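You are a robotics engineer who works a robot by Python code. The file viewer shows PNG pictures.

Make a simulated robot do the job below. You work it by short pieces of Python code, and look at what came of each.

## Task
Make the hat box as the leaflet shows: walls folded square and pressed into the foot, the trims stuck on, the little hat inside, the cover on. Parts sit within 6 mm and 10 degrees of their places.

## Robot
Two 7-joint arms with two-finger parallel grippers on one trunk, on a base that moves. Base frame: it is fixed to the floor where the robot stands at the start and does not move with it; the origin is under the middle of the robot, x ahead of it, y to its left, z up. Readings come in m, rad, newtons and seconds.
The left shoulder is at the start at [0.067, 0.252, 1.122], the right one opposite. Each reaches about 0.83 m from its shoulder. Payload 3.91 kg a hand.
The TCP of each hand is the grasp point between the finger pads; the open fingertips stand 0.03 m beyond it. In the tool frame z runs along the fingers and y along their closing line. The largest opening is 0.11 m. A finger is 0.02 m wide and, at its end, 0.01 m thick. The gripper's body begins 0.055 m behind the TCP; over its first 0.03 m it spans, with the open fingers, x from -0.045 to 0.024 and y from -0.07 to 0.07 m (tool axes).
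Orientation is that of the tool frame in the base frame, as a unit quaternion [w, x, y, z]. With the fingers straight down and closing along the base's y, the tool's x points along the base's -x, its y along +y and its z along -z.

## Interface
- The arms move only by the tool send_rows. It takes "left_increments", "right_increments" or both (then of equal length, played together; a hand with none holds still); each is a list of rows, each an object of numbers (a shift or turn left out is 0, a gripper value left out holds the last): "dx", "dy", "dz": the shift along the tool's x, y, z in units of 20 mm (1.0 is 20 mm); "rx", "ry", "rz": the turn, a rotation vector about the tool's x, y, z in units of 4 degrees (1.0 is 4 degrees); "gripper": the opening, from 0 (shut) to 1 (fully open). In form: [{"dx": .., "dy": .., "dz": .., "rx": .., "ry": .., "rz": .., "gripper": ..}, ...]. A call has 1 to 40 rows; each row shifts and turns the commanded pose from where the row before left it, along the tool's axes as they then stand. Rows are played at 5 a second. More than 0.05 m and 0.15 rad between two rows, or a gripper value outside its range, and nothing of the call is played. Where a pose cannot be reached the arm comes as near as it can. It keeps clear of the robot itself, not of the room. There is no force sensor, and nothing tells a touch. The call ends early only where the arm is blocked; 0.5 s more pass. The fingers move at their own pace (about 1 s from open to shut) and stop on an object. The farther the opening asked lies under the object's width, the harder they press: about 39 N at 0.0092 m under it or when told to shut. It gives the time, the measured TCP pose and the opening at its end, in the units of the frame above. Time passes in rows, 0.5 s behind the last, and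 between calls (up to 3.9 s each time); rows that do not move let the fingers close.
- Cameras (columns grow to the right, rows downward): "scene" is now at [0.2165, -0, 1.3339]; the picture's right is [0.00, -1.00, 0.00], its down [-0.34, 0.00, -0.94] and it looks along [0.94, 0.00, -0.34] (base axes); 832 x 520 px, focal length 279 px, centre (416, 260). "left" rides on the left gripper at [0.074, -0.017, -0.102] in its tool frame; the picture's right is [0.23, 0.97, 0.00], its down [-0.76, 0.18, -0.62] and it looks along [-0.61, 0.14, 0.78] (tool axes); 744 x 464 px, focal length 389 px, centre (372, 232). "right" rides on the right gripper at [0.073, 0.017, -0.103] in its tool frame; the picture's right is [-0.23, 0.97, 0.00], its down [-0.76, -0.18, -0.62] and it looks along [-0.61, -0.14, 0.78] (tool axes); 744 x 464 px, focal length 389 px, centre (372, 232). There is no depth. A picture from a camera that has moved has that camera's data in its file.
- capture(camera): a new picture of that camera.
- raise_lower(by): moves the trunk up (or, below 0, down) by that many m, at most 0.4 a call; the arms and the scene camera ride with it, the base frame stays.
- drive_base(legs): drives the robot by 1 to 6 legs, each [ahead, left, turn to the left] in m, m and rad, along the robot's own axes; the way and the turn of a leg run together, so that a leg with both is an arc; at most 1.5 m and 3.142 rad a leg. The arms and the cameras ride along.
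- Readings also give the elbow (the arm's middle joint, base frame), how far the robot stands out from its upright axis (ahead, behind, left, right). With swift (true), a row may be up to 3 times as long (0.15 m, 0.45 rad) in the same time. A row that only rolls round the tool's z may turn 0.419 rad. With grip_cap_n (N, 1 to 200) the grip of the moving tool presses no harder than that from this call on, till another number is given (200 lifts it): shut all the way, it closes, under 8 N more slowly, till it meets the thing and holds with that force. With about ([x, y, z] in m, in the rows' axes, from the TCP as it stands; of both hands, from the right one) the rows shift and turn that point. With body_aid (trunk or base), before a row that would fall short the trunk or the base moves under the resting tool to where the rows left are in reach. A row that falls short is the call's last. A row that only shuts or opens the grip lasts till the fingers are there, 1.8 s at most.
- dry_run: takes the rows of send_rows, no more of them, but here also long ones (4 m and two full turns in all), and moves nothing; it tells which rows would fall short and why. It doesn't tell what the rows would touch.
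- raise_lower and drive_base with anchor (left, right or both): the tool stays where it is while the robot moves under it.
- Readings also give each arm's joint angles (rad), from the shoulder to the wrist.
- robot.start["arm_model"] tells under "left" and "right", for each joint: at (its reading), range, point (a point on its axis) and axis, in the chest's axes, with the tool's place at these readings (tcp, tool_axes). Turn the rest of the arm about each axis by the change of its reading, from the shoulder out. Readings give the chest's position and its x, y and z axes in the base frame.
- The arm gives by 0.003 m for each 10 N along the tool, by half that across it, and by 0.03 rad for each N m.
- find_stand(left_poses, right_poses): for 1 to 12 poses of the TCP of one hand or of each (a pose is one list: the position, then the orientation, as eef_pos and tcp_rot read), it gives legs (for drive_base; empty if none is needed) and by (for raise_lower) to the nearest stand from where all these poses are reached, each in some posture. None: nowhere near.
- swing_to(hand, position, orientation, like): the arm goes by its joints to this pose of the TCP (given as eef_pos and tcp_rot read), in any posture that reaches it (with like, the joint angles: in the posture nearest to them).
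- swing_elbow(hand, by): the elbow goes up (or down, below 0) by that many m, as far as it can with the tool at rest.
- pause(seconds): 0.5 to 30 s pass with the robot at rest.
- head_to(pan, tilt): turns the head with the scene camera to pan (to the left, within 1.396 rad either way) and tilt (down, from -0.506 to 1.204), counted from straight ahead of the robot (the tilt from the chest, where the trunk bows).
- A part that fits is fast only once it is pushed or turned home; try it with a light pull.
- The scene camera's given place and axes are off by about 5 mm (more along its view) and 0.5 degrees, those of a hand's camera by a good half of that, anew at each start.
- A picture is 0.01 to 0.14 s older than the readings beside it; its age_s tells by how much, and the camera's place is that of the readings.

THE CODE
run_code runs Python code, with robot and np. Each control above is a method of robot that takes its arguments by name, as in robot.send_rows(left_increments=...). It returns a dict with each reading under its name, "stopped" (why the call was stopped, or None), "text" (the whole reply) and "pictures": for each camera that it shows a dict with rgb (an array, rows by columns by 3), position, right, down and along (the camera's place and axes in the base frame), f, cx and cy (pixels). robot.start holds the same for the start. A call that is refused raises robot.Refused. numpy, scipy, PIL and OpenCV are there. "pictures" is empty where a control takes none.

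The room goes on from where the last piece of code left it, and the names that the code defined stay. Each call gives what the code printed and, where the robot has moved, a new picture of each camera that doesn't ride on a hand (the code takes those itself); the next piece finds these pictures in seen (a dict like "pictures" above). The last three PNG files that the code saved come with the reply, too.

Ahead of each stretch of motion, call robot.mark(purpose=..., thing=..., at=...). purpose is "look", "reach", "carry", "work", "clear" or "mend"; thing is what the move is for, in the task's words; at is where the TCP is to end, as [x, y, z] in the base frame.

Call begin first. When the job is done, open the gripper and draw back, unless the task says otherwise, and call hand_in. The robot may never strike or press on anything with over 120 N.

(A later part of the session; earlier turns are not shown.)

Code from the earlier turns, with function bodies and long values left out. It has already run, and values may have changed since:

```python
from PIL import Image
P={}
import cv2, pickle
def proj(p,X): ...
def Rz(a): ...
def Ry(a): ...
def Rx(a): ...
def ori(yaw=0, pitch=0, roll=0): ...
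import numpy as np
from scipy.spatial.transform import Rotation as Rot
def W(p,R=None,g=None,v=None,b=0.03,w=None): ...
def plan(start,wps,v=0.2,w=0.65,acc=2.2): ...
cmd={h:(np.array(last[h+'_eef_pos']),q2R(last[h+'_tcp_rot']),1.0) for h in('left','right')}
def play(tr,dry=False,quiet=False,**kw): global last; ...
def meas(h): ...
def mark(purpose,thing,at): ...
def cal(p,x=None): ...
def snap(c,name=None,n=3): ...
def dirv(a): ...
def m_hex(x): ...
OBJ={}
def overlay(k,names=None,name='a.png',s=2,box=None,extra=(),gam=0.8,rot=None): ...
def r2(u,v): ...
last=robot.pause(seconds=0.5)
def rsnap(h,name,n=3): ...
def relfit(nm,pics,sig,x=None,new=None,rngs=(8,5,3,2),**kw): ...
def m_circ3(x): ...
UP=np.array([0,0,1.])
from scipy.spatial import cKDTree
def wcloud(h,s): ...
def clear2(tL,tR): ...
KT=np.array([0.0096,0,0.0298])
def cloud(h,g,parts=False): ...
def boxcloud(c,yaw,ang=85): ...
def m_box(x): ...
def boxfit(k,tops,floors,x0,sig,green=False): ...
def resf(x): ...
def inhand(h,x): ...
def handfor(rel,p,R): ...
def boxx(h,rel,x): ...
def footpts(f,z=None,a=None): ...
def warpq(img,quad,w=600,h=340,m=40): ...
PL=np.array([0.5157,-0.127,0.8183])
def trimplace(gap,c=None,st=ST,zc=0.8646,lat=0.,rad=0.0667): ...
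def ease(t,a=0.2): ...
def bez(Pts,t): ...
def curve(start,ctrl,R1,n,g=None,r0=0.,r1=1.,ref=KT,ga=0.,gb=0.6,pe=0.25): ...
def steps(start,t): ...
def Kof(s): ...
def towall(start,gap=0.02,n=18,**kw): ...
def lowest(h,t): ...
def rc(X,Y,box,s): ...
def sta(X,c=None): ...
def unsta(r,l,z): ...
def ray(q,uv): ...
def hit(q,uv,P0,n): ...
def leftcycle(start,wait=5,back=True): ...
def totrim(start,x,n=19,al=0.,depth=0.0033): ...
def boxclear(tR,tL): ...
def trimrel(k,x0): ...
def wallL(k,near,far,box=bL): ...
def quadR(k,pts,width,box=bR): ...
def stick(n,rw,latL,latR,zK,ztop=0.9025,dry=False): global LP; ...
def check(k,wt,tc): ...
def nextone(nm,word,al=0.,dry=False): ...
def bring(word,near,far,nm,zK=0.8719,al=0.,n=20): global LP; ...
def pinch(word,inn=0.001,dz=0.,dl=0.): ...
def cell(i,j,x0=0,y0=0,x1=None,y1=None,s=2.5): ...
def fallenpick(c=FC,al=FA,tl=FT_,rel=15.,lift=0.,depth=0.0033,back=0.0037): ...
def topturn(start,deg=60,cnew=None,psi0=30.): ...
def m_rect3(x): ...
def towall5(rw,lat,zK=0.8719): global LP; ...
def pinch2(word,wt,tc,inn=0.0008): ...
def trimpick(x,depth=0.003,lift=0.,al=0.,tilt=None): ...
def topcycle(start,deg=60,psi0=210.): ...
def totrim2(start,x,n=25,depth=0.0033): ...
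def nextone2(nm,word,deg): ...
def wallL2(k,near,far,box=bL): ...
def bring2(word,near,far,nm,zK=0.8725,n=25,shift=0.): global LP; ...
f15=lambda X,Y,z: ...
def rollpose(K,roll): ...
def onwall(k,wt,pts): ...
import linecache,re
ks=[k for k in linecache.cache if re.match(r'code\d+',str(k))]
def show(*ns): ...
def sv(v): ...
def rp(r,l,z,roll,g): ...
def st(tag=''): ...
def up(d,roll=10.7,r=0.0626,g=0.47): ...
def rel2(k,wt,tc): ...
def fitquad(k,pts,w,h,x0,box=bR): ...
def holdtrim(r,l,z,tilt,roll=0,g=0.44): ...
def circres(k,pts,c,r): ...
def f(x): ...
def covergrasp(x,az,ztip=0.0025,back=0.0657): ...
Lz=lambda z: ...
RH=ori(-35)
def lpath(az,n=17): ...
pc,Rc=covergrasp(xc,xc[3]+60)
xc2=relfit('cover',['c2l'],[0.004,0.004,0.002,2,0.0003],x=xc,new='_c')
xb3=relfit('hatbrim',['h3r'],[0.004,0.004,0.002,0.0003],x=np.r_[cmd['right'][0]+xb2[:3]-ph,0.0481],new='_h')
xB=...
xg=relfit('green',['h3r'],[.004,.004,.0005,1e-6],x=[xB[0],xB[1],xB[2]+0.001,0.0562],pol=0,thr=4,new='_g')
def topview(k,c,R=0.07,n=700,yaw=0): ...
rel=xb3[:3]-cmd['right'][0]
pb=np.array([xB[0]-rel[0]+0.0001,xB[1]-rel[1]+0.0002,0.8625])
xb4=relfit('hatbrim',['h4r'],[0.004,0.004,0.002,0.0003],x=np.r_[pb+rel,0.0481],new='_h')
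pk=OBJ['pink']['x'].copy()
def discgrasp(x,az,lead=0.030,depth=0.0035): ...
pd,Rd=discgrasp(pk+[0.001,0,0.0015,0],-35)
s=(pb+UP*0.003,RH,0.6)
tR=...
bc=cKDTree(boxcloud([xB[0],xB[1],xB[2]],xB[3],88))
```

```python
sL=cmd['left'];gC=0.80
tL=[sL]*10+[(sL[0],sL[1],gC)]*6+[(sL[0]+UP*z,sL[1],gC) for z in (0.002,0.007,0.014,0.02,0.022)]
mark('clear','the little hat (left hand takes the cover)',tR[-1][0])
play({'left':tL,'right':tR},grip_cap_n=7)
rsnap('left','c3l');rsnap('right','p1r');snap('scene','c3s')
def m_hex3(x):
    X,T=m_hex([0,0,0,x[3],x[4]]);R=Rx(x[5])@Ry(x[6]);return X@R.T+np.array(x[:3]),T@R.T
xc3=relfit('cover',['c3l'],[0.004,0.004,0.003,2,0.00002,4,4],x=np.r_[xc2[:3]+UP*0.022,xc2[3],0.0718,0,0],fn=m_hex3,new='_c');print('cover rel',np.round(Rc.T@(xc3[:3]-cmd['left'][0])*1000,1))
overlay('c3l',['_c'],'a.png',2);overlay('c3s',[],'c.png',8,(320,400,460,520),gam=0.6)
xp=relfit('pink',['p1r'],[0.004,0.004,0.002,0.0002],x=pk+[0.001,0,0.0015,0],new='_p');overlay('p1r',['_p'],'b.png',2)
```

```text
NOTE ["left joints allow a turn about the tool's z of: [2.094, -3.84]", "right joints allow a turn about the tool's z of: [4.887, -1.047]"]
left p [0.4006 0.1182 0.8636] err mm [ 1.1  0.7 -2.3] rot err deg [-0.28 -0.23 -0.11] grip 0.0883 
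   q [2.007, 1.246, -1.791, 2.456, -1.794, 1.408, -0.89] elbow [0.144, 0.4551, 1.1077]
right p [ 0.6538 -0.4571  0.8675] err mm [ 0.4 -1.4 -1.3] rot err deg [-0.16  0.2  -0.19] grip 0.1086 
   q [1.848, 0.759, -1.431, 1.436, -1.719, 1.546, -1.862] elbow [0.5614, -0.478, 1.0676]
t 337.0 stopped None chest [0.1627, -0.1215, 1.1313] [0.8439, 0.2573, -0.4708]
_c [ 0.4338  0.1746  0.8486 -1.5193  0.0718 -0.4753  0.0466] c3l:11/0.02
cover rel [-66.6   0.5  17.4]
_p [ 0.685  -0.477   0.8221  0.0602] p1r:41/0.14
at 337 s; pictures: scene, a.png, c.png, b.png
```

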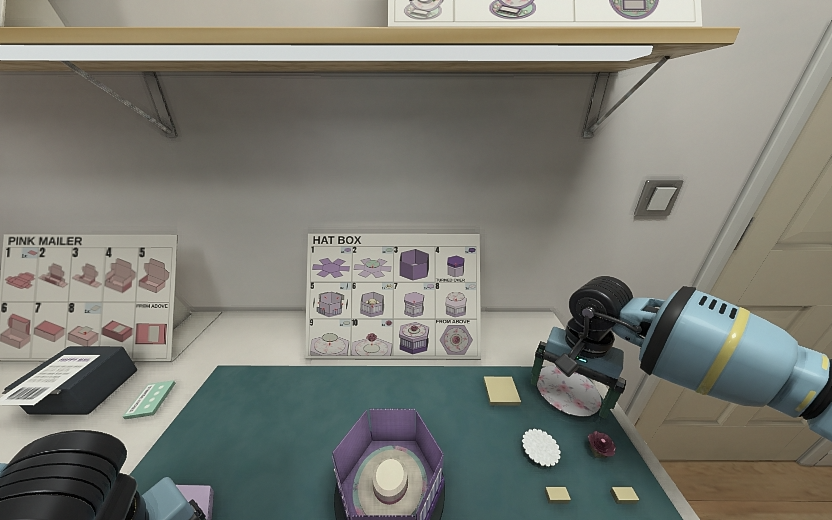

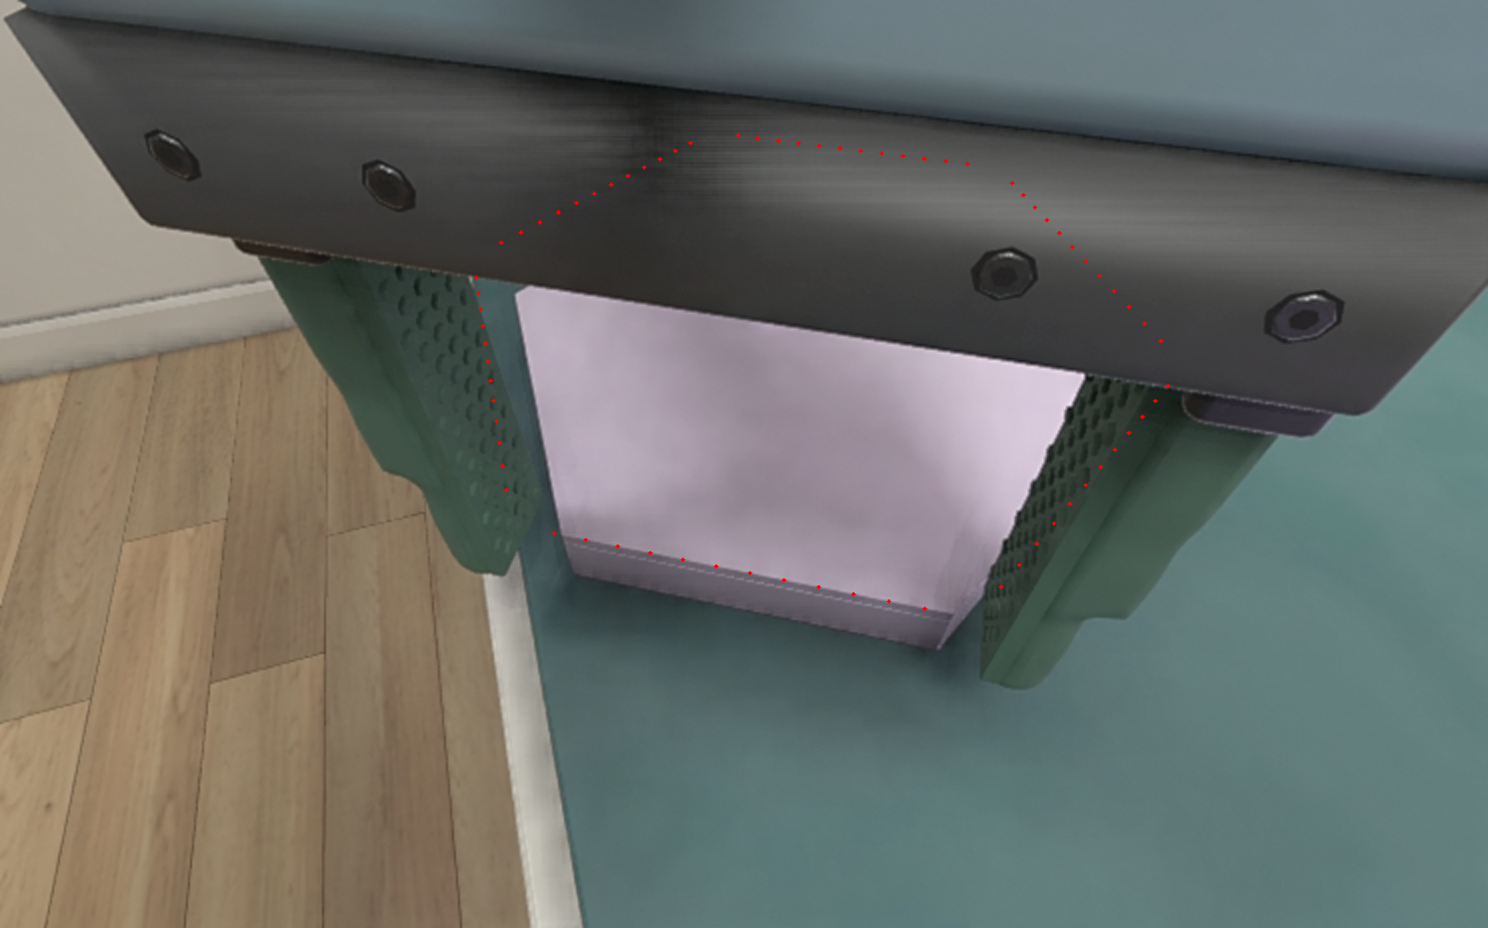

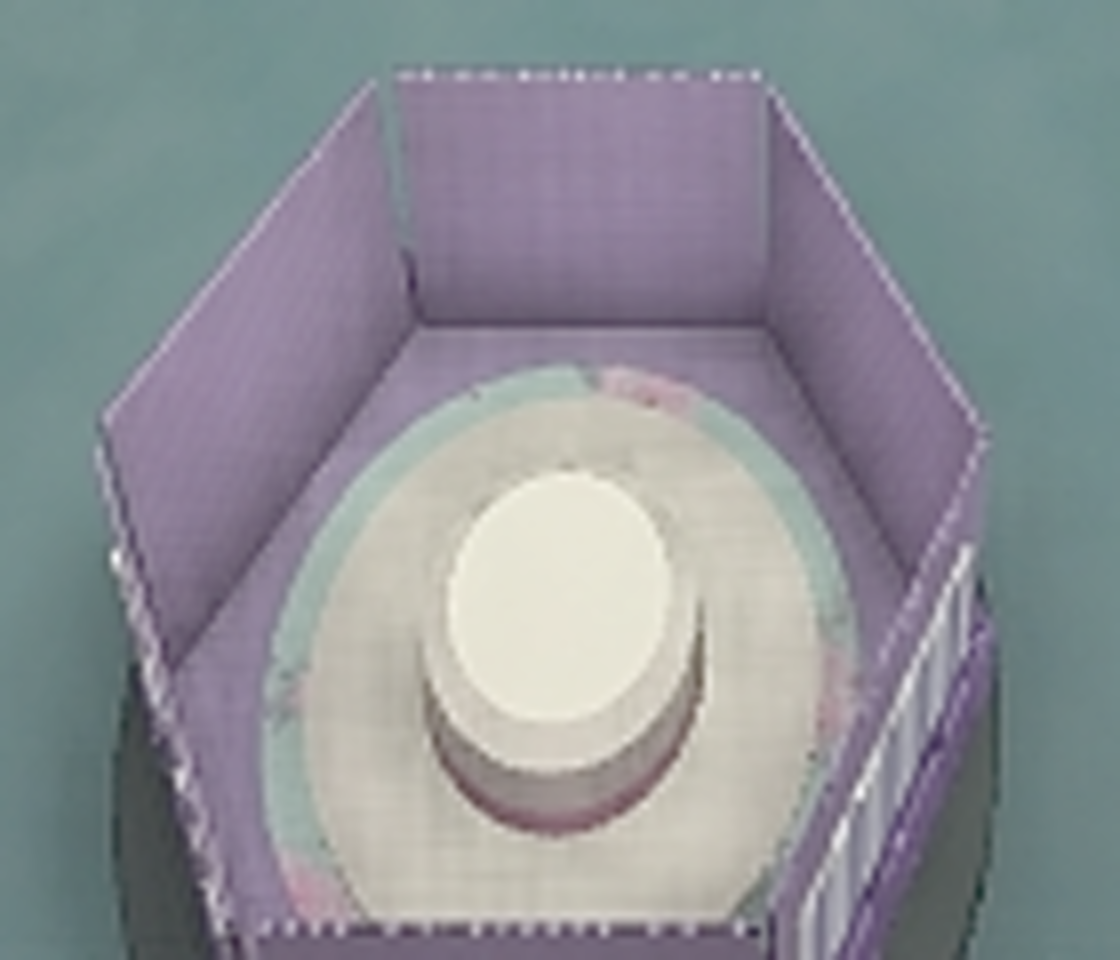

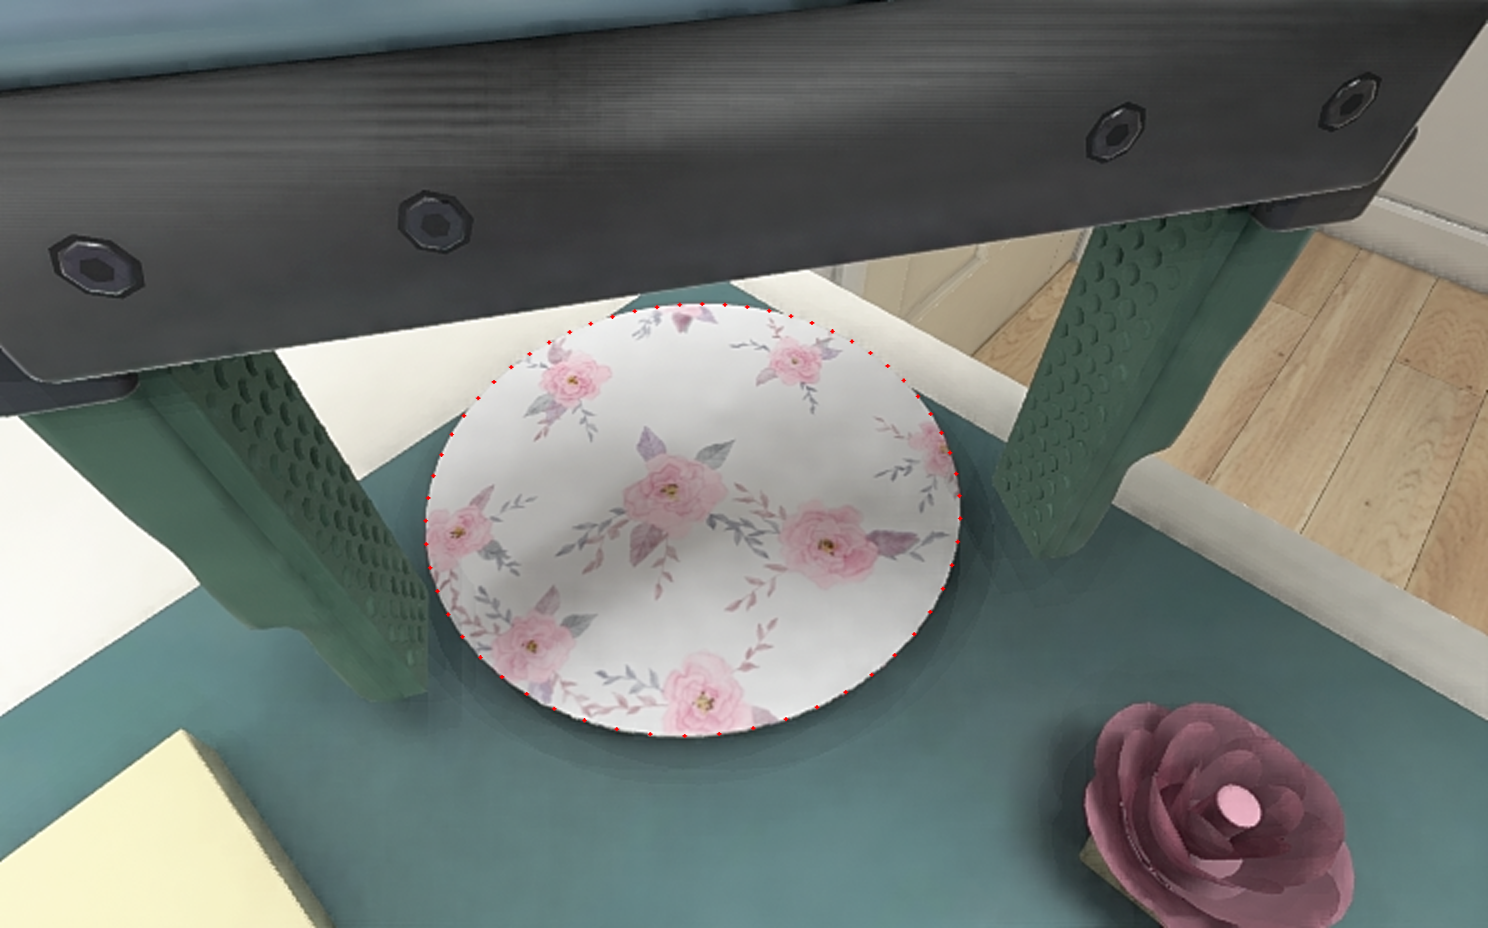

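```python
q=cal(P['c3l']);A,B=[hit(q,r2(*X),[0,0,0.8268],UP) for X in [(562,535),(953,615)]];az=np.degrees(np.arctan2(*(A-B)[1::-1]))-90
c0=(A+B)/2+dirv(az)*0.0718;print(np.linalg.norm(A-B),az,c0)
xc4=relfit('cover',['c3l'],[0.004,0.004,0.001,2,0.00002],x=np.r_[c0,az-60,0.0718],new='_c',pol=0,thr=6);overlay('c3l',['_c'],'a.png',2)
for k in ('r_g2','r_g3','r_g4','r_g5','r_g6'):
    c=P[k]['cmd'][0];x=relfit('green',[k],[.01,.01,.01,1e-6,10,10],x=list(c+[0.027,0,-0.02])+[0.0561,0,0],fn=m_circ3,pol=0,thr=6,new='_g');print(k,P[k]['grip'],np.round((x[:3]-c)*1000,1))
overlay('r_g4',[],'b.png',2)
```

```text
0.08261470164030499 58.48006681691038 [0.441  0.1851 0.8268]
_c [ 0.4408  0.1854  0.8268 -1.3666  0.0718] c3l:23/0.04
_g [ 0.6852 -0.3432  0.8208  0.0561  0.0273 -0.3784] r_g2:43/0.11
r_g2 0.1102 [ 27.1  -0.5 -25.4]
_g [ 0.6851 -0.343   0.8213  0.0561  0.0175 -0.4142] r_g3:38/0.11
r_g3 0.1058 [ 27.1  -0.3 -24.9]
_g [ 0.6826 -0.34    0.843   0.0561  0.1427 -0.5727] r_g4:38/0.15
r_g4 0.1055 [ 27.6  -0.3 -25.2]
_g [ 0.5154 -0.1257  0.8378  0.0561  0.0399 -0.2871] r_g5:38/0.16
r_g5 0.1055 [ 27.6  -0.3 -25.3]
_g [ 0.517  -0.1265  0.8232  0.0561  0.1154 -0.1468] r_g6:38/0.06
r_g6 0.1055 [ 27.7  -0.2 -25.1]
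at 337 s; pictures: a.png, b.png
```

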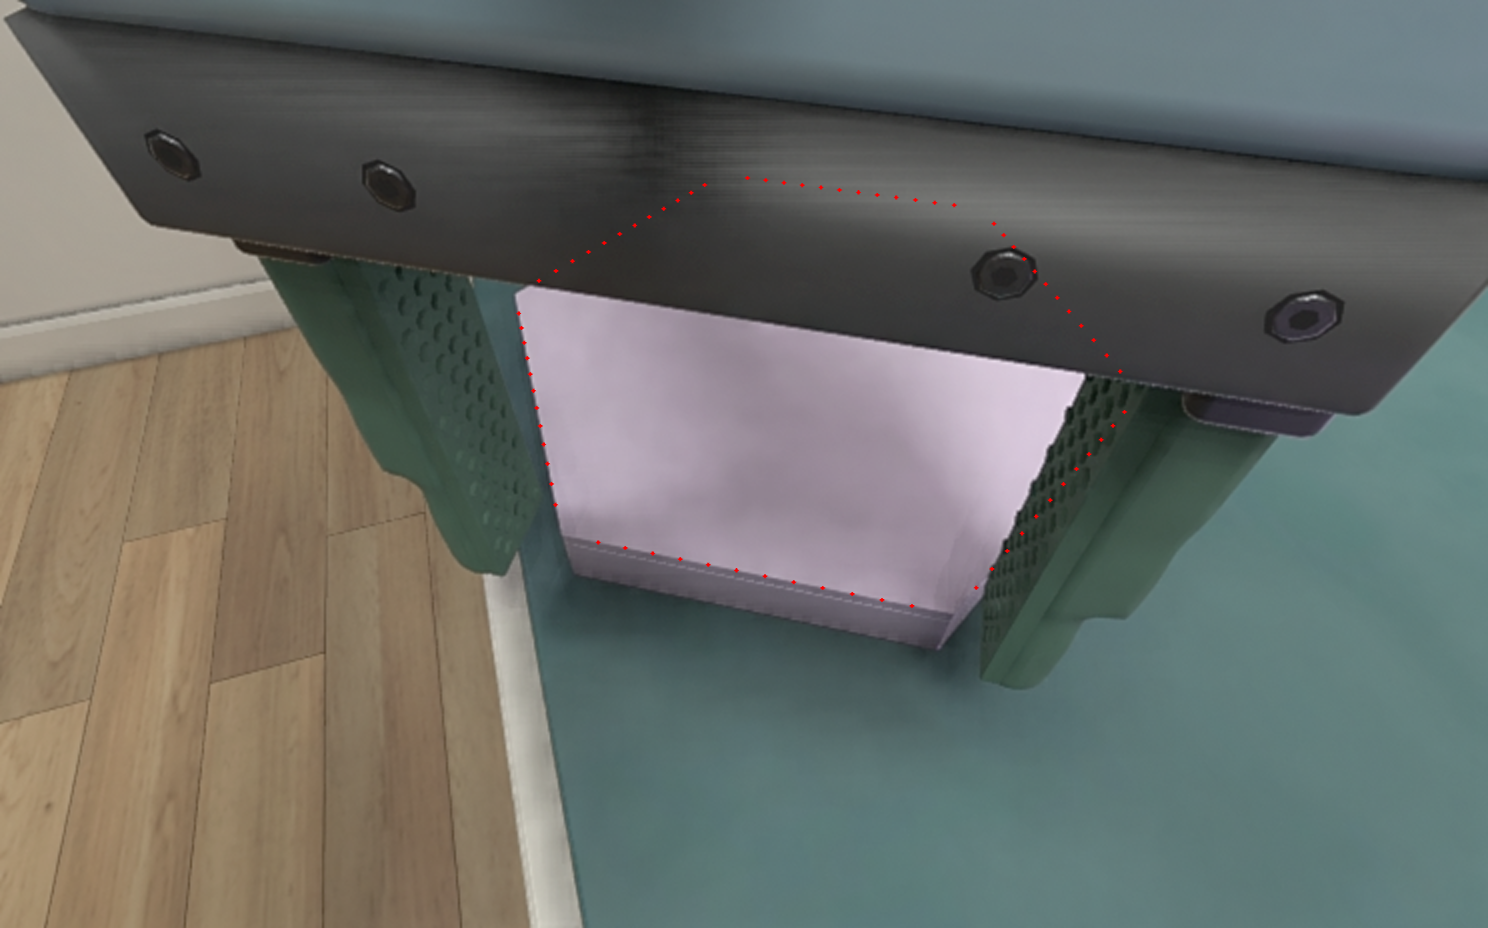

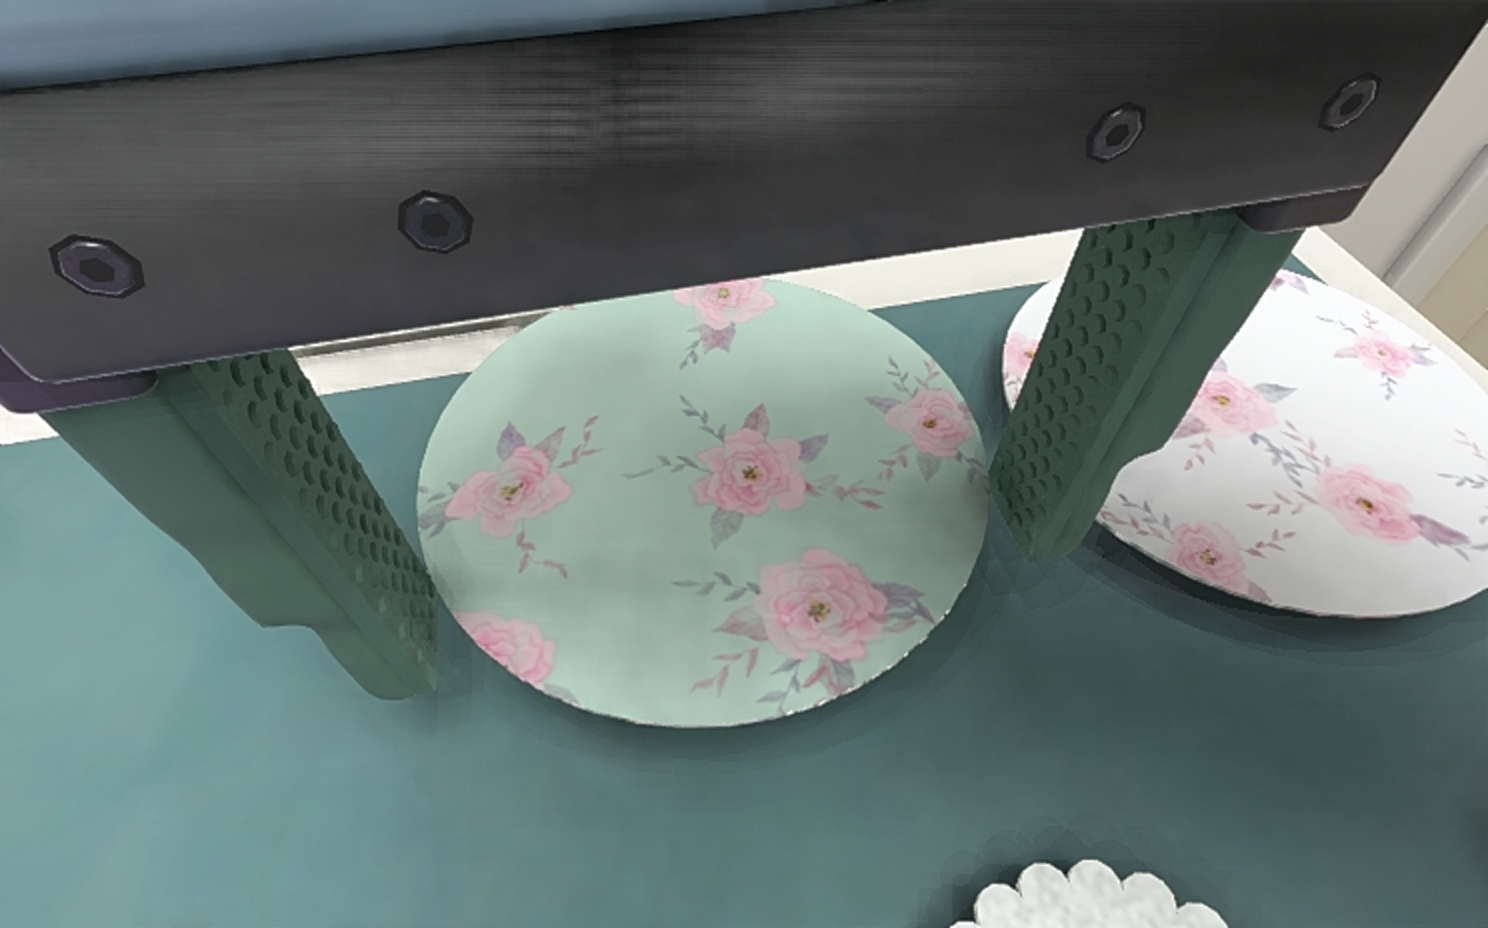

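```python
BK=0.0692;ZC=0.0303+0.0025-0.0162
def two(c,az,tilt=0,g=0.8,back=BK):
    """c: centre of the cover's top; az: heading of the right hand; tilt: left side lower"""
    Rt=Rot.from_rotvec(dirv(az+90)*np.radians(tilt)).as_matrix();c=np.array(c[:3])
    return (c+Rt@(dirv(az)*back+UP*ZC),Rt@ori(az+180),g),(c+Rt@(-dirv(az)*back+UP*ZC),Rt@ori(az),g)
def yawcurve(start,ctrl,a0,a1,n,g,r0=0.05,r1=0.92,**kw):
    t=curve(start,ctrl,start[1],n,g=g,ref=np.zeros(3),**kw)
    return [(s[0],ori(a0+(a1-a0)*float(ease(np.clip(((i+1)/n-r0)/(r1-r0),0,1),0.12))),s[2]) for i,s in enumerate(t)]
azc=xc4[3]+60
gL,gR=two(xc4,azc,g=1.0);sL=cmd['left'];sR=cmd['right']
tL=yawcurve(sL,[sL[0]+UP*0.03,(sL[0]+gL[0])/2+UP*0.035+np.array([0.0,0.02,0]),gL[0]+UP*0.045,gL[0]+UP*0.024],58.55,azc+180,27,1.0,r0=0.0,r1=0.97)
tR=yawcurve(sR,[sR[0]+UP*0.10,np.array([0.58,-0.30,1.0]),np.array([0.47,-0.05,1.01]),gR[0]+UP*0.11,gR[0]+UP*0.024],-35,azc,27,1.0)
print(steps(sL,tL),steps(sR,tR),clear2(tL,tR));print(np.round([bc.query(wcloud('right',a))[0].min()*1000 for a in tR]),lowest('left',tL))
r=play({'left':tL+[gL],'right':tR+[gR]},dry=True)
cB=np.array([0.5152,-0.1265,0.9045])
def bez(ctrl,n,pe=0.25):
    from math import comb
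    ctrl=np.array(ctrl);m=len(ctrl)-1;tt=np.linspace(0,1,400);B=sum(comb(m,i)*(tt**i*(1-tt)**(m-i))[:,None]*ctrl[i] for i in range(m+1))
    s=np.r_[0,np.cumsum(np.linalg.norm(np.diff(B,axis=0),axis=1))];u=ease(np.arange(1,n+1)/n,pe)*s[-1]
    return np.stack([np.interp(u,s,B[:,j]) for j in range(3)],1)
C=bez([xc4[:3],xc4[:3]+UP*0.10,xc4[:3]+UP*0.125+np.array([0.03,-0.08,0]),cB+UP*0.05+np.array([0,0.08,0]),cB+UP*0.05,cB+UP*0.028],12)
T=[two(c,azc+(60-azc)*(i+1)/12) for i,c in enumerate(C)]+[two(cB,60)]
r=play({'left':tL+[gL]+[t[0] for t in T],'right':tR+[gR]+[t[1] for t in T]},dry=True);print(clear2([t[0] for t in T],[t[1] for t in T]))
```

```text
(np.float64(0.0104), 0.132) (np.float64(0.0441), 0.077) [417 411 404 397 390 382 374 357 340 318 289 263 239 220 178 140 112  91  81  60  49  44  40  36  35  35  35]
[178. 180. 181. 182. 182. 178. 170. 140. 106.  73.  48.  48.  68.  49.  47.  66.  40.  29.  48.  75.  98. 116. 129. 137. 141. 141. 141.] [0.837 0.839 0.841 0.844 0.847 0.85  0.853 0.855 0.856 0.857 0.858 0.858 0.858 0.858 0.857 0.856 0.855 0.854 0.852 0.85  0.848 0.846 0.843 0.841
 0.839 0.838 0.837]
28 rows; dry: right hand would fall short: row 19, 20, 21, 22, 23, 24, 25 (row 19: the arm would meet the robot's body; short by 0.028 m and 0.052 rad; no clear posture reaches the last pose from here; it does with the base 0.141 m ahead and 0.141 to the left; with body_aid the robot looks for a place from which the rows are in reach)
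41 rows; dry: right hand would fall short: row 19, 20, 21, 22, 23, 24, 25, 26, 27, 28, 29, 30, 31, 32 (row 19: the arm would meet the robot's body; short by 0.028 m and 0.052 rad; another posture of the arm reaches the last pose; with body_aid the robot looks for a place from which the rows are in reach)
[35 35 35 35 35 35 35 35 35 35 35 35 35]
at 337 s; pictures: scene
```

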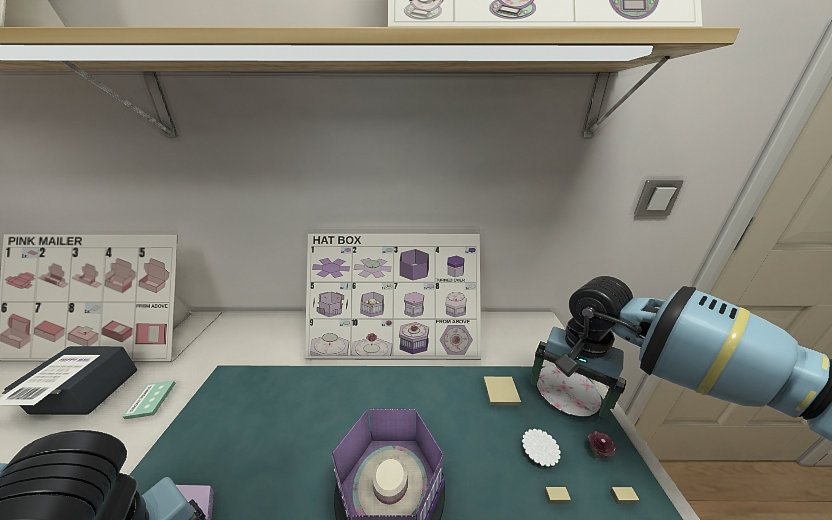

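```python
def twoB(c,az,phi=45,tilt=0,gl=0.8,gr=0.5,pre=0.0,back=BK,kz=-0.009):
    """az: azimuth of the left hand from the cover's centre; tilt>0: left side lower"""
    Rt=Rot.from_rotvec(dirv(az+90)*np.radians(tilt)).as_matrix();c=np.array(c[:3])
    K=c+Rt@(-dirv(az)*(0.0718-pre)+UP*kz);R=Rt@ori(az-180,-phi)
    return (c+Rt@(dirv(az)*back+UP*ZC),Rt@ori(az),gl),(K-R@KT,R,gr)
azc=xc4[3]+120
for phi in (35,45,55):
    gL,gR=twoB(xc4,azc,phi,gl=1.0,pre=-0.006)
    tL=yawcurve(sL,[sL[0]+UP*0.02,(sL[0]+gL[0])/2+UP*0.03,gL[0]+UP*0.04,gL[0]+UP*0.024],58.55,azc,12,1.0,r0=0.0,r1=0.97)
    K0=Kof(sR);K1=Kof(gR)
    tR=curve(sR,[K0+UP*0.09,np.array([0.66,-0.25,0.97]),np.array([0.60,0.02,0.99]),K1+UP*0.12+dirv(azc)*-0.01,K1+UP*0.03],gR[1],24,g=0.5,r0=0.05,r1=0.9)
    C=bez([xc4[:3],xc4[:3]+UP*0.10,xc4[:3]+UP*0.125+np.array([0.03,-0.08,0]),cB+UP*0.05+np.array([0,0.08,0]),cB+UP*0.05,cB+UP*0.028],12)
    T=[twoB(c,azc+(120-azc)*(i+1)/12,phi) for i,c in enumerate(C)]+[twoB(cB,120,phi)]
    tLf=tL+[tL[-1]]*(len(tR)-len(tL))+[gL]+[t[0] for t in T];tRf=tR+[gR]+[t[1] for t in T]
    print(phi,steps(sL,tL),steps(sR,tR),clear2(tLf,tRf).min(),np.round([bc.query(wcloud('right',a))[0].min()*1000 for a in tRf]))
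    r=play({'left':tLf,'right':tRf},dry=True)
```

```text
35 (np.float64(0.1288), 0.099) (np.float64(0.5915), 0.042) 1 [112. 112. 110. 109. 105. 102.  99.  97.  94.  90.  87.  84.  80.  76.  73.  69.  64.  60.  56.  52.  50.  50.  50.  50.  38.  47.  53.  54.  45.
  54.  28.  26.  25.  25.  23.  21.  18.   4.]
Traceback (most recent call last):
  File "code184", line 16, in <module>
    r=play({'left':tLf,'right':tRf},dry=True)
  File "code6", line 71, in play
    rows={h:torows(cmd[h],t) for h,t in tr.items()}
            ~~~~~~^^^^^^^^^^
  File "code55", line 2, in torows
    def torows(start,traj): return [{k:(round(v,6)+0.0) for k,v in r.items()} for r in _torows(start,traj)]
                                                                                       ~~~~~~~^^^^^^^^^^^^
ValueError: matmul: Input operand 1 has a mismatch in its core dimension 0, with gufunc signature (n?,k),(k,m?)->(n?,m?) (size 1 is different from 3)
at 337 s; pictures: none, as the robot has not moved
```

```python
bezn=bez
for k in ks:
    src=''.join(linecache.cache[k][2])
    for nm in ('bez','curve'):
        m=re.search(r'^def %s\(.*?(?=^\S)'%nm,src+'\nX',re.S|re.M)
        if m: print(k);print(m.group(0));globals()['src_'+nm]=m.group(0)
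exec(src_bez)
names=set()
for k in ks:
    if int(k[4:])<142: names|=set(re.findall(r'^def (\w+)',''.join(linecache.cache[k][2]),re.M))
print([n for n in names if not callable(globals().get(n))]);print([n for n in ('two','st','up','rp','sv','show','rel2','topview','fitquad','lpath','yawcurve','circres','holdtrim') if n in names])
```

```text
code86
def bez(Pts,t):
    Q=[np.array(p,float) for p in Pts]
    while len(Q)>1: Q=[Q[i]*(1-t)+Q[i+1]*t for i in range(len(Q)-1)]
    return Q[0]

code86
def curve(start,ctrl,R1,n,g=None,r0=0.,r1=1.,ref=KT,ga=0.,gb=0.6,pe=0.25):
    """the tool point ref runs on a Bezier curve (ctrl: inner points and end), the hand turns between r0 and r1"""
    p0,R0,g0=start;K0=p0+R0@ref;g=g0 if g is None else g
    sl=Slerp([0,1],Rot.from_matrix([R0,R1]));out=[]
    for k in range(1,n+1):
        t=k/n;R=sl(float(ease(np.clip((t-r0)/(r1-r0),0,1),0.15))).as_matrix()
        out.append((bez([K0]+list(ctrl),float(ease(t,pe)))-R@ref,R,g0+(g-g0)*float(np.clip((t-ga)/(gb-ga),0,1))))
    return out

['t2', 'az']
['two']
at 337 s; pictures: none, as the robot has not moved
```

```python
def planB(phi):
    gL,gR=twoB(xc4,azc,phi,gl=1.0,pre=-0.006)
    tL=yawcurve(sL,[sL[0]+UP*0.02,(sL[0]+gL[0])/2+UP*0.03,gL[0]+UP*0.04,gL[0]+UP*0.024],58.55,azc,12,1.0,r0=0.0,r1=0.97)
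    K0=Kof(sR);K1=Kof(gR)
    tR=curve(sR,[K0+UP*0.09,np.array([0.66,-0.25,0.97]),np.array([0.60,0.02,0.99]),K1+UP*0.12+dirv(azc)*-0.01,K1+UP*0.03],gR[1],24,g=0.5,r0=0.05,r1=0.9)
    C=bezn([xc4[:3],xc4[:3]+UP*0.10,xc4[:3]+UP*0.125+np.array([0.03,-0.08,0]),cB+UP*0.05+np.array([0,0.08,0]),cB+UP*0.05,cB+UP*0.028],12)
    T=[twoB(c,azc+(120-azc)*(i+1)/12,phi) for i,c in enumerate(C)]+[twoB(cB,120,phi)]
    tLf=tL+[tL[-1]]*(len(tR)-len(tL))+[gL]+[t[0] for t in T];tRf=tR+[gR]+[t[1] for t in T]
    print(phi,steps(sL,tL),steps(sR,tR),clear2(tLf,tRf).min(),np.round([bc.query(wcloud('right',a))[0].min()*1000 for a in tRf]))
    r=play({'left':tLf,'right':tRf},dry=True)
    return tL,tR
for phi in (35,45,55): planB(phi)
```

```text
35 (np.float64(0.0197), 0.099) (np.float64(0.046), 0.042) 20 [178. 180. 183. 186. 185. 181. 176. 147. 118.  92.  61.  46.  45.  42.  39.  47.  67.  67.  62.  62.  58.  55.  51.  50.  38.  47.  53.  54.  45.
  54.  28.  26.  25.  25.  23.  21.  18.   4.]
38 rows; dry: right hand would fall short: row 26 (row 26: the arm would meet the robot's body; short by 0.004 m and 0.0 rad; another posture of the arm reaches the last pose; with body_aid the robot looks for a place from which the rows are in reach)
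45 (np.float64(0.0197), 0.099) (np.float64(0.0458), 0.05) 45 [178. 181. 184. 188. 189. 186. 177. 147. 118.  92.  61.  44.  43.  40.  37.  46.  63.  54.  50.  45.  38.  35.  33.  30.  14.  23.  34.  36.  29.
  37.  27.  23.  22.  23.  20.  18.  16.   4.]
38 rows; dry: every row is in reach
55 (np.float64(0.0197), 0.099) (np.float64(0.0457), 0.059) 70 [178. 181. 185. 190. 193. 192. 177. 147. 118.  92.  61.  42.  41.  38.  35.  46.  50.  43.  38.  29.  23.  16.  11.   9.   1.   2.  12.  18.  15.
  20.  25.  20.  20.  21.  18.  15.  14.   4.]
38 rows; dry: every row is in reach
at 337 s; pictures: scene
```

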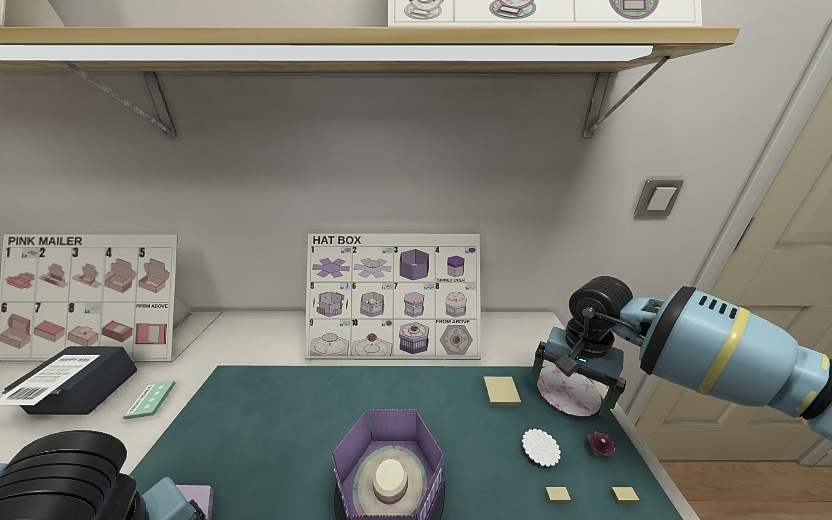

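```python
PH2=38
twoB.__defaults__=(PH2,0,0.8,0.5,0.0,BK,-0.0037)
tL,tR=planB(PH2)
print(np.round([cloud('right',0.5).min(0),cloud('right',0.5).max(0)],3),lowest('right',tR)[-3:],lowest('left',tL))
tL=[cmd['left']]*(len(tR)-len(tL)-4)+tL
r=play({'left':tL,'right':tR},dry=True)
if 'every row is in reach' in r['text'] and clear2(tL,tR).min()>20:
    mark('mend','the cover: too wide for one hand, take it with both',tR[-1][0])
    play({'left':tL,'right':tR})
    rsnap('left','c4l');rsnap('right','c4r')
    xl=relfit('cover',['c4l'],[0.004,0.004,0.001,2,0.00002],x=xc4,new='_l',pol=0,thr=6);xr=relfit('cover',['c4r'],[0.004,0.004,0.002,2,0.00002],x=xc4,new='_r',pol=0,thr=6)
    overlay('c4l',['_l'],'a.png',2);overlay('c4r',['_r'],'b.png',2)
```

```text
38 (np.float64(0.0197), 0.099) (np.float64(0.0459), 0.045) 28 [178. 180. 183. 186. 186. 183. 177. 147. 118.  92.  62.  47.  46.  43.  40.  48.  68.  67.  61.  60.  55.  51.  48.  46.  33.  43.  49.  52.  45.
  54.  31.  30.  29.  30.  27.  25.  21.   3.]
38 rows; dry: every row is in reach
[[-0.052 -0.057 -0.249]
 [ 0.105  0.057  0.03 ]] [0.854 0.846 0.841] [0.838 0.842 0.847 0.85  0.852 0.852 0.852 0.85  0.847 0.843 0.839 0.837]
24 rows; dry: every row is in reach
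NOTE ["left joints allow a turn about the tool's z of: [2.618, -3.316]", "right joints allow a turn about the tool's z of: [3.84, -2.094]"]
left p [0.4108 0.246  0.8647] err mm [ 3.1 -0.1 -2.7] rot err deg [-0.16 -0.02 -0.3 ] grip 0.1096 
   q [1.943, 1.585, -1.707, 2.281, -1.733, 1.379, -0.365] elbow [0.0308, 0.4501, 1.1166]
right p [0.4894 0.0928 0.8679] err mm [-1.1 -1.6 -2.8] rot err deg [-0.04  0.22  0.21] grip 0.0568 
   q [1.677, -0.281, -1.388, 1.037, -1.525, 1.176, -0.894] elbow [0.4997, -0.1583, 1.0136]
t 342.4 stopped None chest [0.163, -0.1229, 1.1346] [0.8461, 0.258, -0.4665]
_l [ 0.4398  0.185   0.8264 -1.2195  0.0718] c4l:31/0.10
_r [ 0.4437  0.1871  0.8278 -1.2458  0.0718] c4r:30/0.03
at 342 s; pictures: scene, a.png, b.png
```

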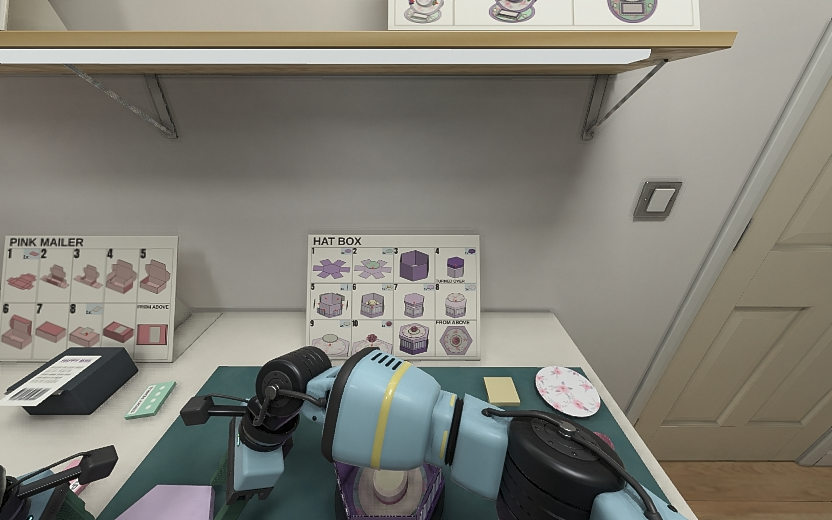

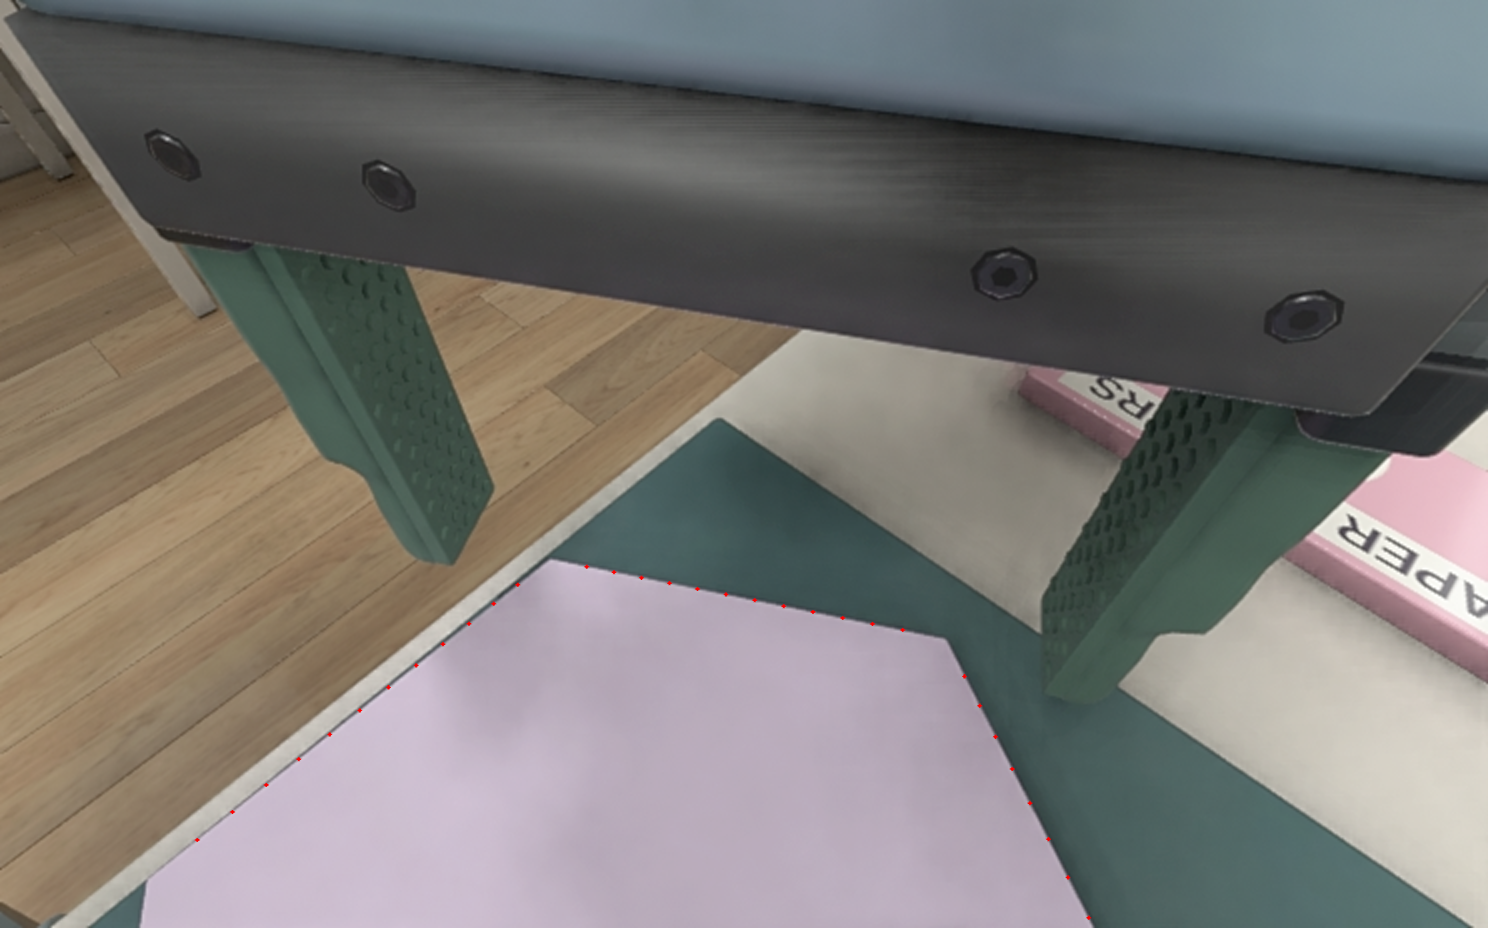

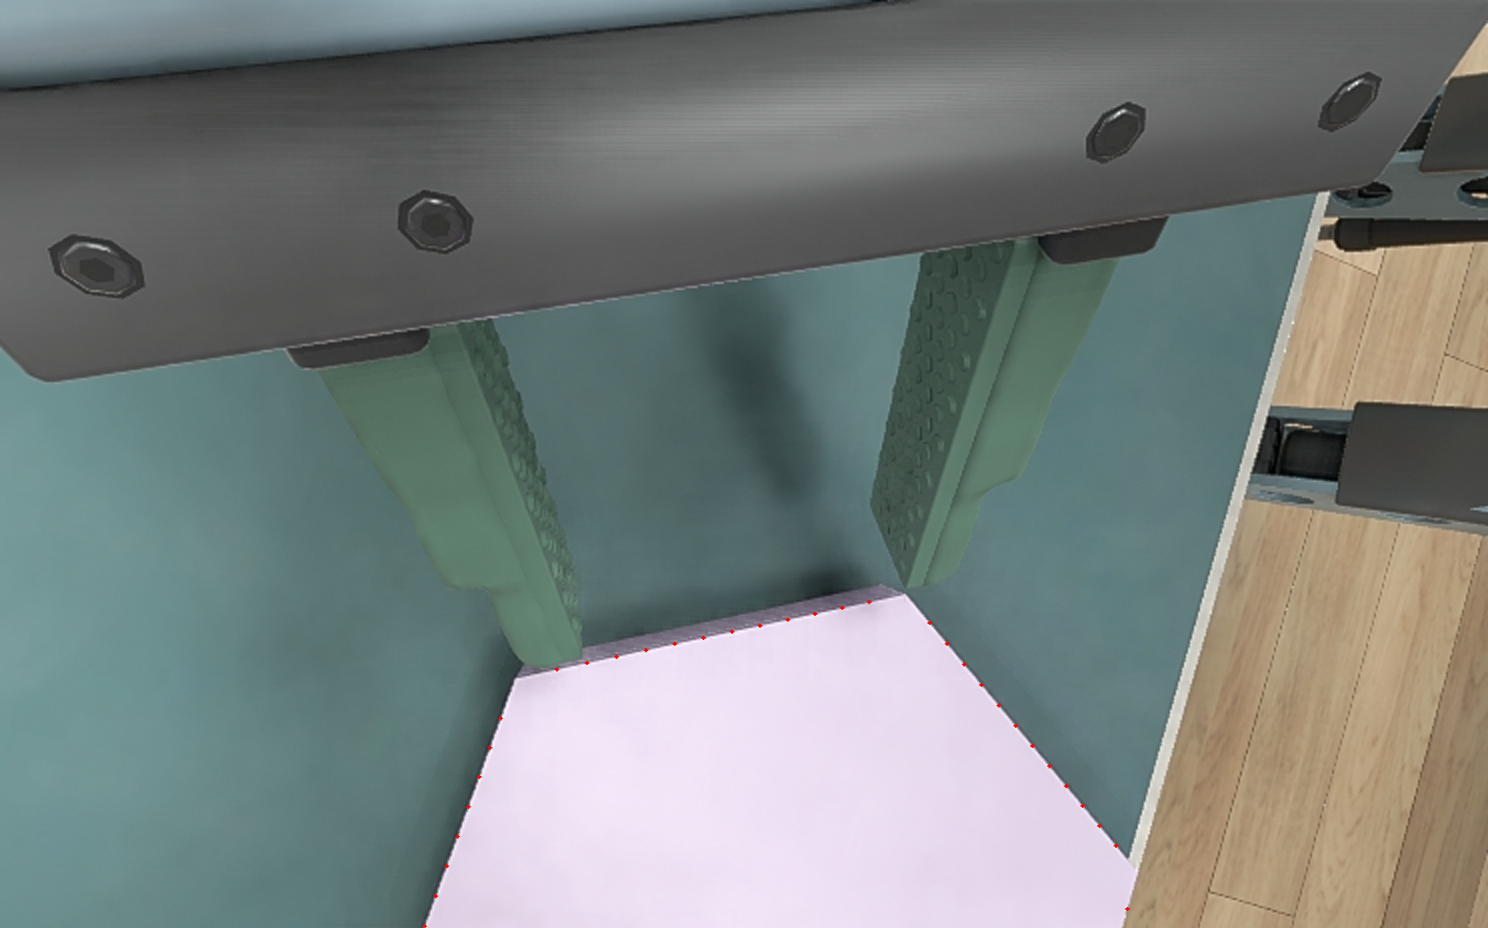

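```python
snap('scene','c4s');q=cal(P['c4s'])
E=Rz(-17)@np.array(last['right_elbow']);p,R=meas('right')
am=robot.start['arm_model']['right'];print([ (k,v) for k,v in am.items() if k!='joints'][:3] if isinstance(am,dict) else am)
for d in (0.2,0.22,0.24,0.26): print(d,np.round(p-R[:,2]*d,3),np.round(proj(q,p-R[:,2]*d)))
Wp=p-R[:,2]*0.23
for s in (0,0.3,0.5,0.7,1):
    X=E+(Wp-E)*s;print(s,np.round(X,3),np.round(proj(q,X)),'px per cm',round(279/((X-q['position'])@q['along'])/100,2))
overlay('c4s',[],'a.png',3,(170,300,670,520),extra=[np.array([E+(Wp-E)*s for s in np.linspace(0,1,11)])])
```

```text
[('at', [2.24868, 0.49532, -0.86219, 2.2876, -0.86499, 2.00992, -1.12417]), ('range', [[-1.15192, 2.96706], [-0.40143, 2.56563], [-2.56563, 2.56563], [0.03491, 2.51327], [-2.86234, 2.86234], [-2.00713, 2.00713], [-3.00197, 3.00197]]), ('point', [[0.02, -0.182, 0.0], [0.02, -0.252, 0.0], [0.0884, -0.2995, 0.0551], [0.2443, -0.3902, 0.2056], [0.2036, -0.3075, 0.2513], [0.0896, -0.1371, 0.291], [0.1155, -0.1371, 0.2425]])]
0.2 [ 0.549 -0.015  1.025] [300. 372.]
0.22 [ 0.555 -0.026  1.041] [308. 359.]
0.24 [ 0.561 -0.037  1.057] [316. 347.]
0.26 [ 0.567 -0.047  1.073] [324. 334.]
0 [ 0.432 -0.297  1.014] [556. 481.] px per cm 10.59
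0.3 [ 0.47  -0.218  1.024] [466. 434.] px per cm 9.54
0.5 [ 0.495 -0.164  1.031] [415. 407.] px per cm 8.95
0.7 [ 0.52  -0.111  1.038] [370. 383.] px per cm 8.43
1 [ 0.558 -0.031  1.049] [312. 353.] px per cm 7.75
at 342 s; pictures: a.png
```

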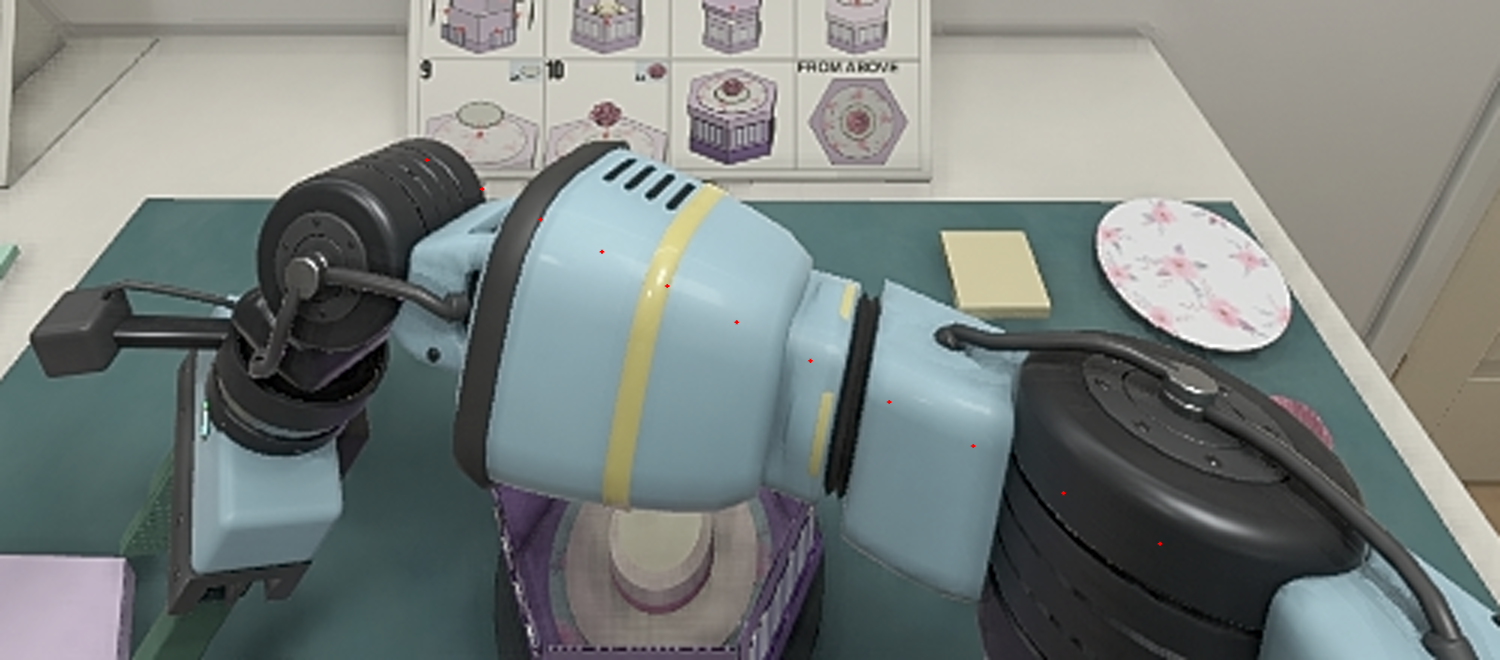

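```python
azc=(xl[3]+xr[3])/2+120;cl=xl[:3].copy();cr=xr[:3].copy()
def both(dc=np.zeros(3),f=0.,az=None,**kw):
    az=azc if az is None else az
    return twoB(cl+dc,az,**kw)[0],twoB(cl+dc+(cr-cl)*(1-f*np.array([1,1,0.3])),az,**kw)[1]
gL,gR=both(gl=1.0,pre=-0.005)
tL=plan(cmd['left'],[W(gL[0],gL[1],1.0,v=0.06)],0.1,0.5);tR=plan(cmd['right'],[W(gR[0]+UP*0.002,gR[1],0.5,v=0.07)],0.1,0.5)
n=max(len(tL),len(tR));tL+=[tL[-1]]*(n-len(tL));tR+=[tR[-1]]*(n-len(tR))
for gl,pre in ((0.92,-0.002),(0.92,0.0),(0.80,0.0005),(0.80,0.0015),(0.80,0.0028),(0.80,0.0028)):
    a,b=both(gl=gl,pre=pre);tL.append(a);tR.append(b)
mark('reach','the cover, with both hands',gL[0])
play({'left':tL,'right':tR},quiet=True,grip_cap_n=10);print(last['left_grip_width'])
rsnap('left','c5l');rsnap('right','c5r');print(P['c5l']['shift'],P['c5r']['shift'])
if 0.092<last['left_grip_width']<0.103:
    T=[both(UP*z,pre=0.0028) for z in (0.002,0.007,0.013,0.018,0.02)]
    mark('carry','the cover',twoB(cB,120)[0][0])
    play({'left':[t[0] for t in T],'right':[t[1] for t in T]},quiet=True);print(last['left_grip_width'])
    rsnap('left','c6l');rsnap('right','c6r');print(P['c6l']['shift'],P['c6r']['shift'])
    overlay('c6l',[],'a.png',2,extra=[m_hex(xl+[0,0,0.02,0,0])[0]]);overlay('c6r',[],'b.png',2,extra=[m_hex(xr+[0,0,0.02,0,0])[0]])
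else:
    overlay('c5l',['_l'],'a.png',2);overlay('c5r',['_r'],'b.png',2)
```

```text
NOTE ["left joints allow a turn about the tool's z of: [2.618, -3.316]", "right joints allow a turn about the tool's z of: [0.0, -0.349]"]
0.096
[-0.0032 -0.0002  0.0018] [-0.0001  0.0034  0.0033]
NOTE ["left joints allow a turn about the tool's z of: [2.618, -3.316]", "right joints allow a turn about the tool's z of: [3.84, -2.094]"]
0.0954
[-0.0037 -0.      0.0016] [0.0001 0.0047 0.0034]
at 347 s; pictures: scene, a.png, b.png
```

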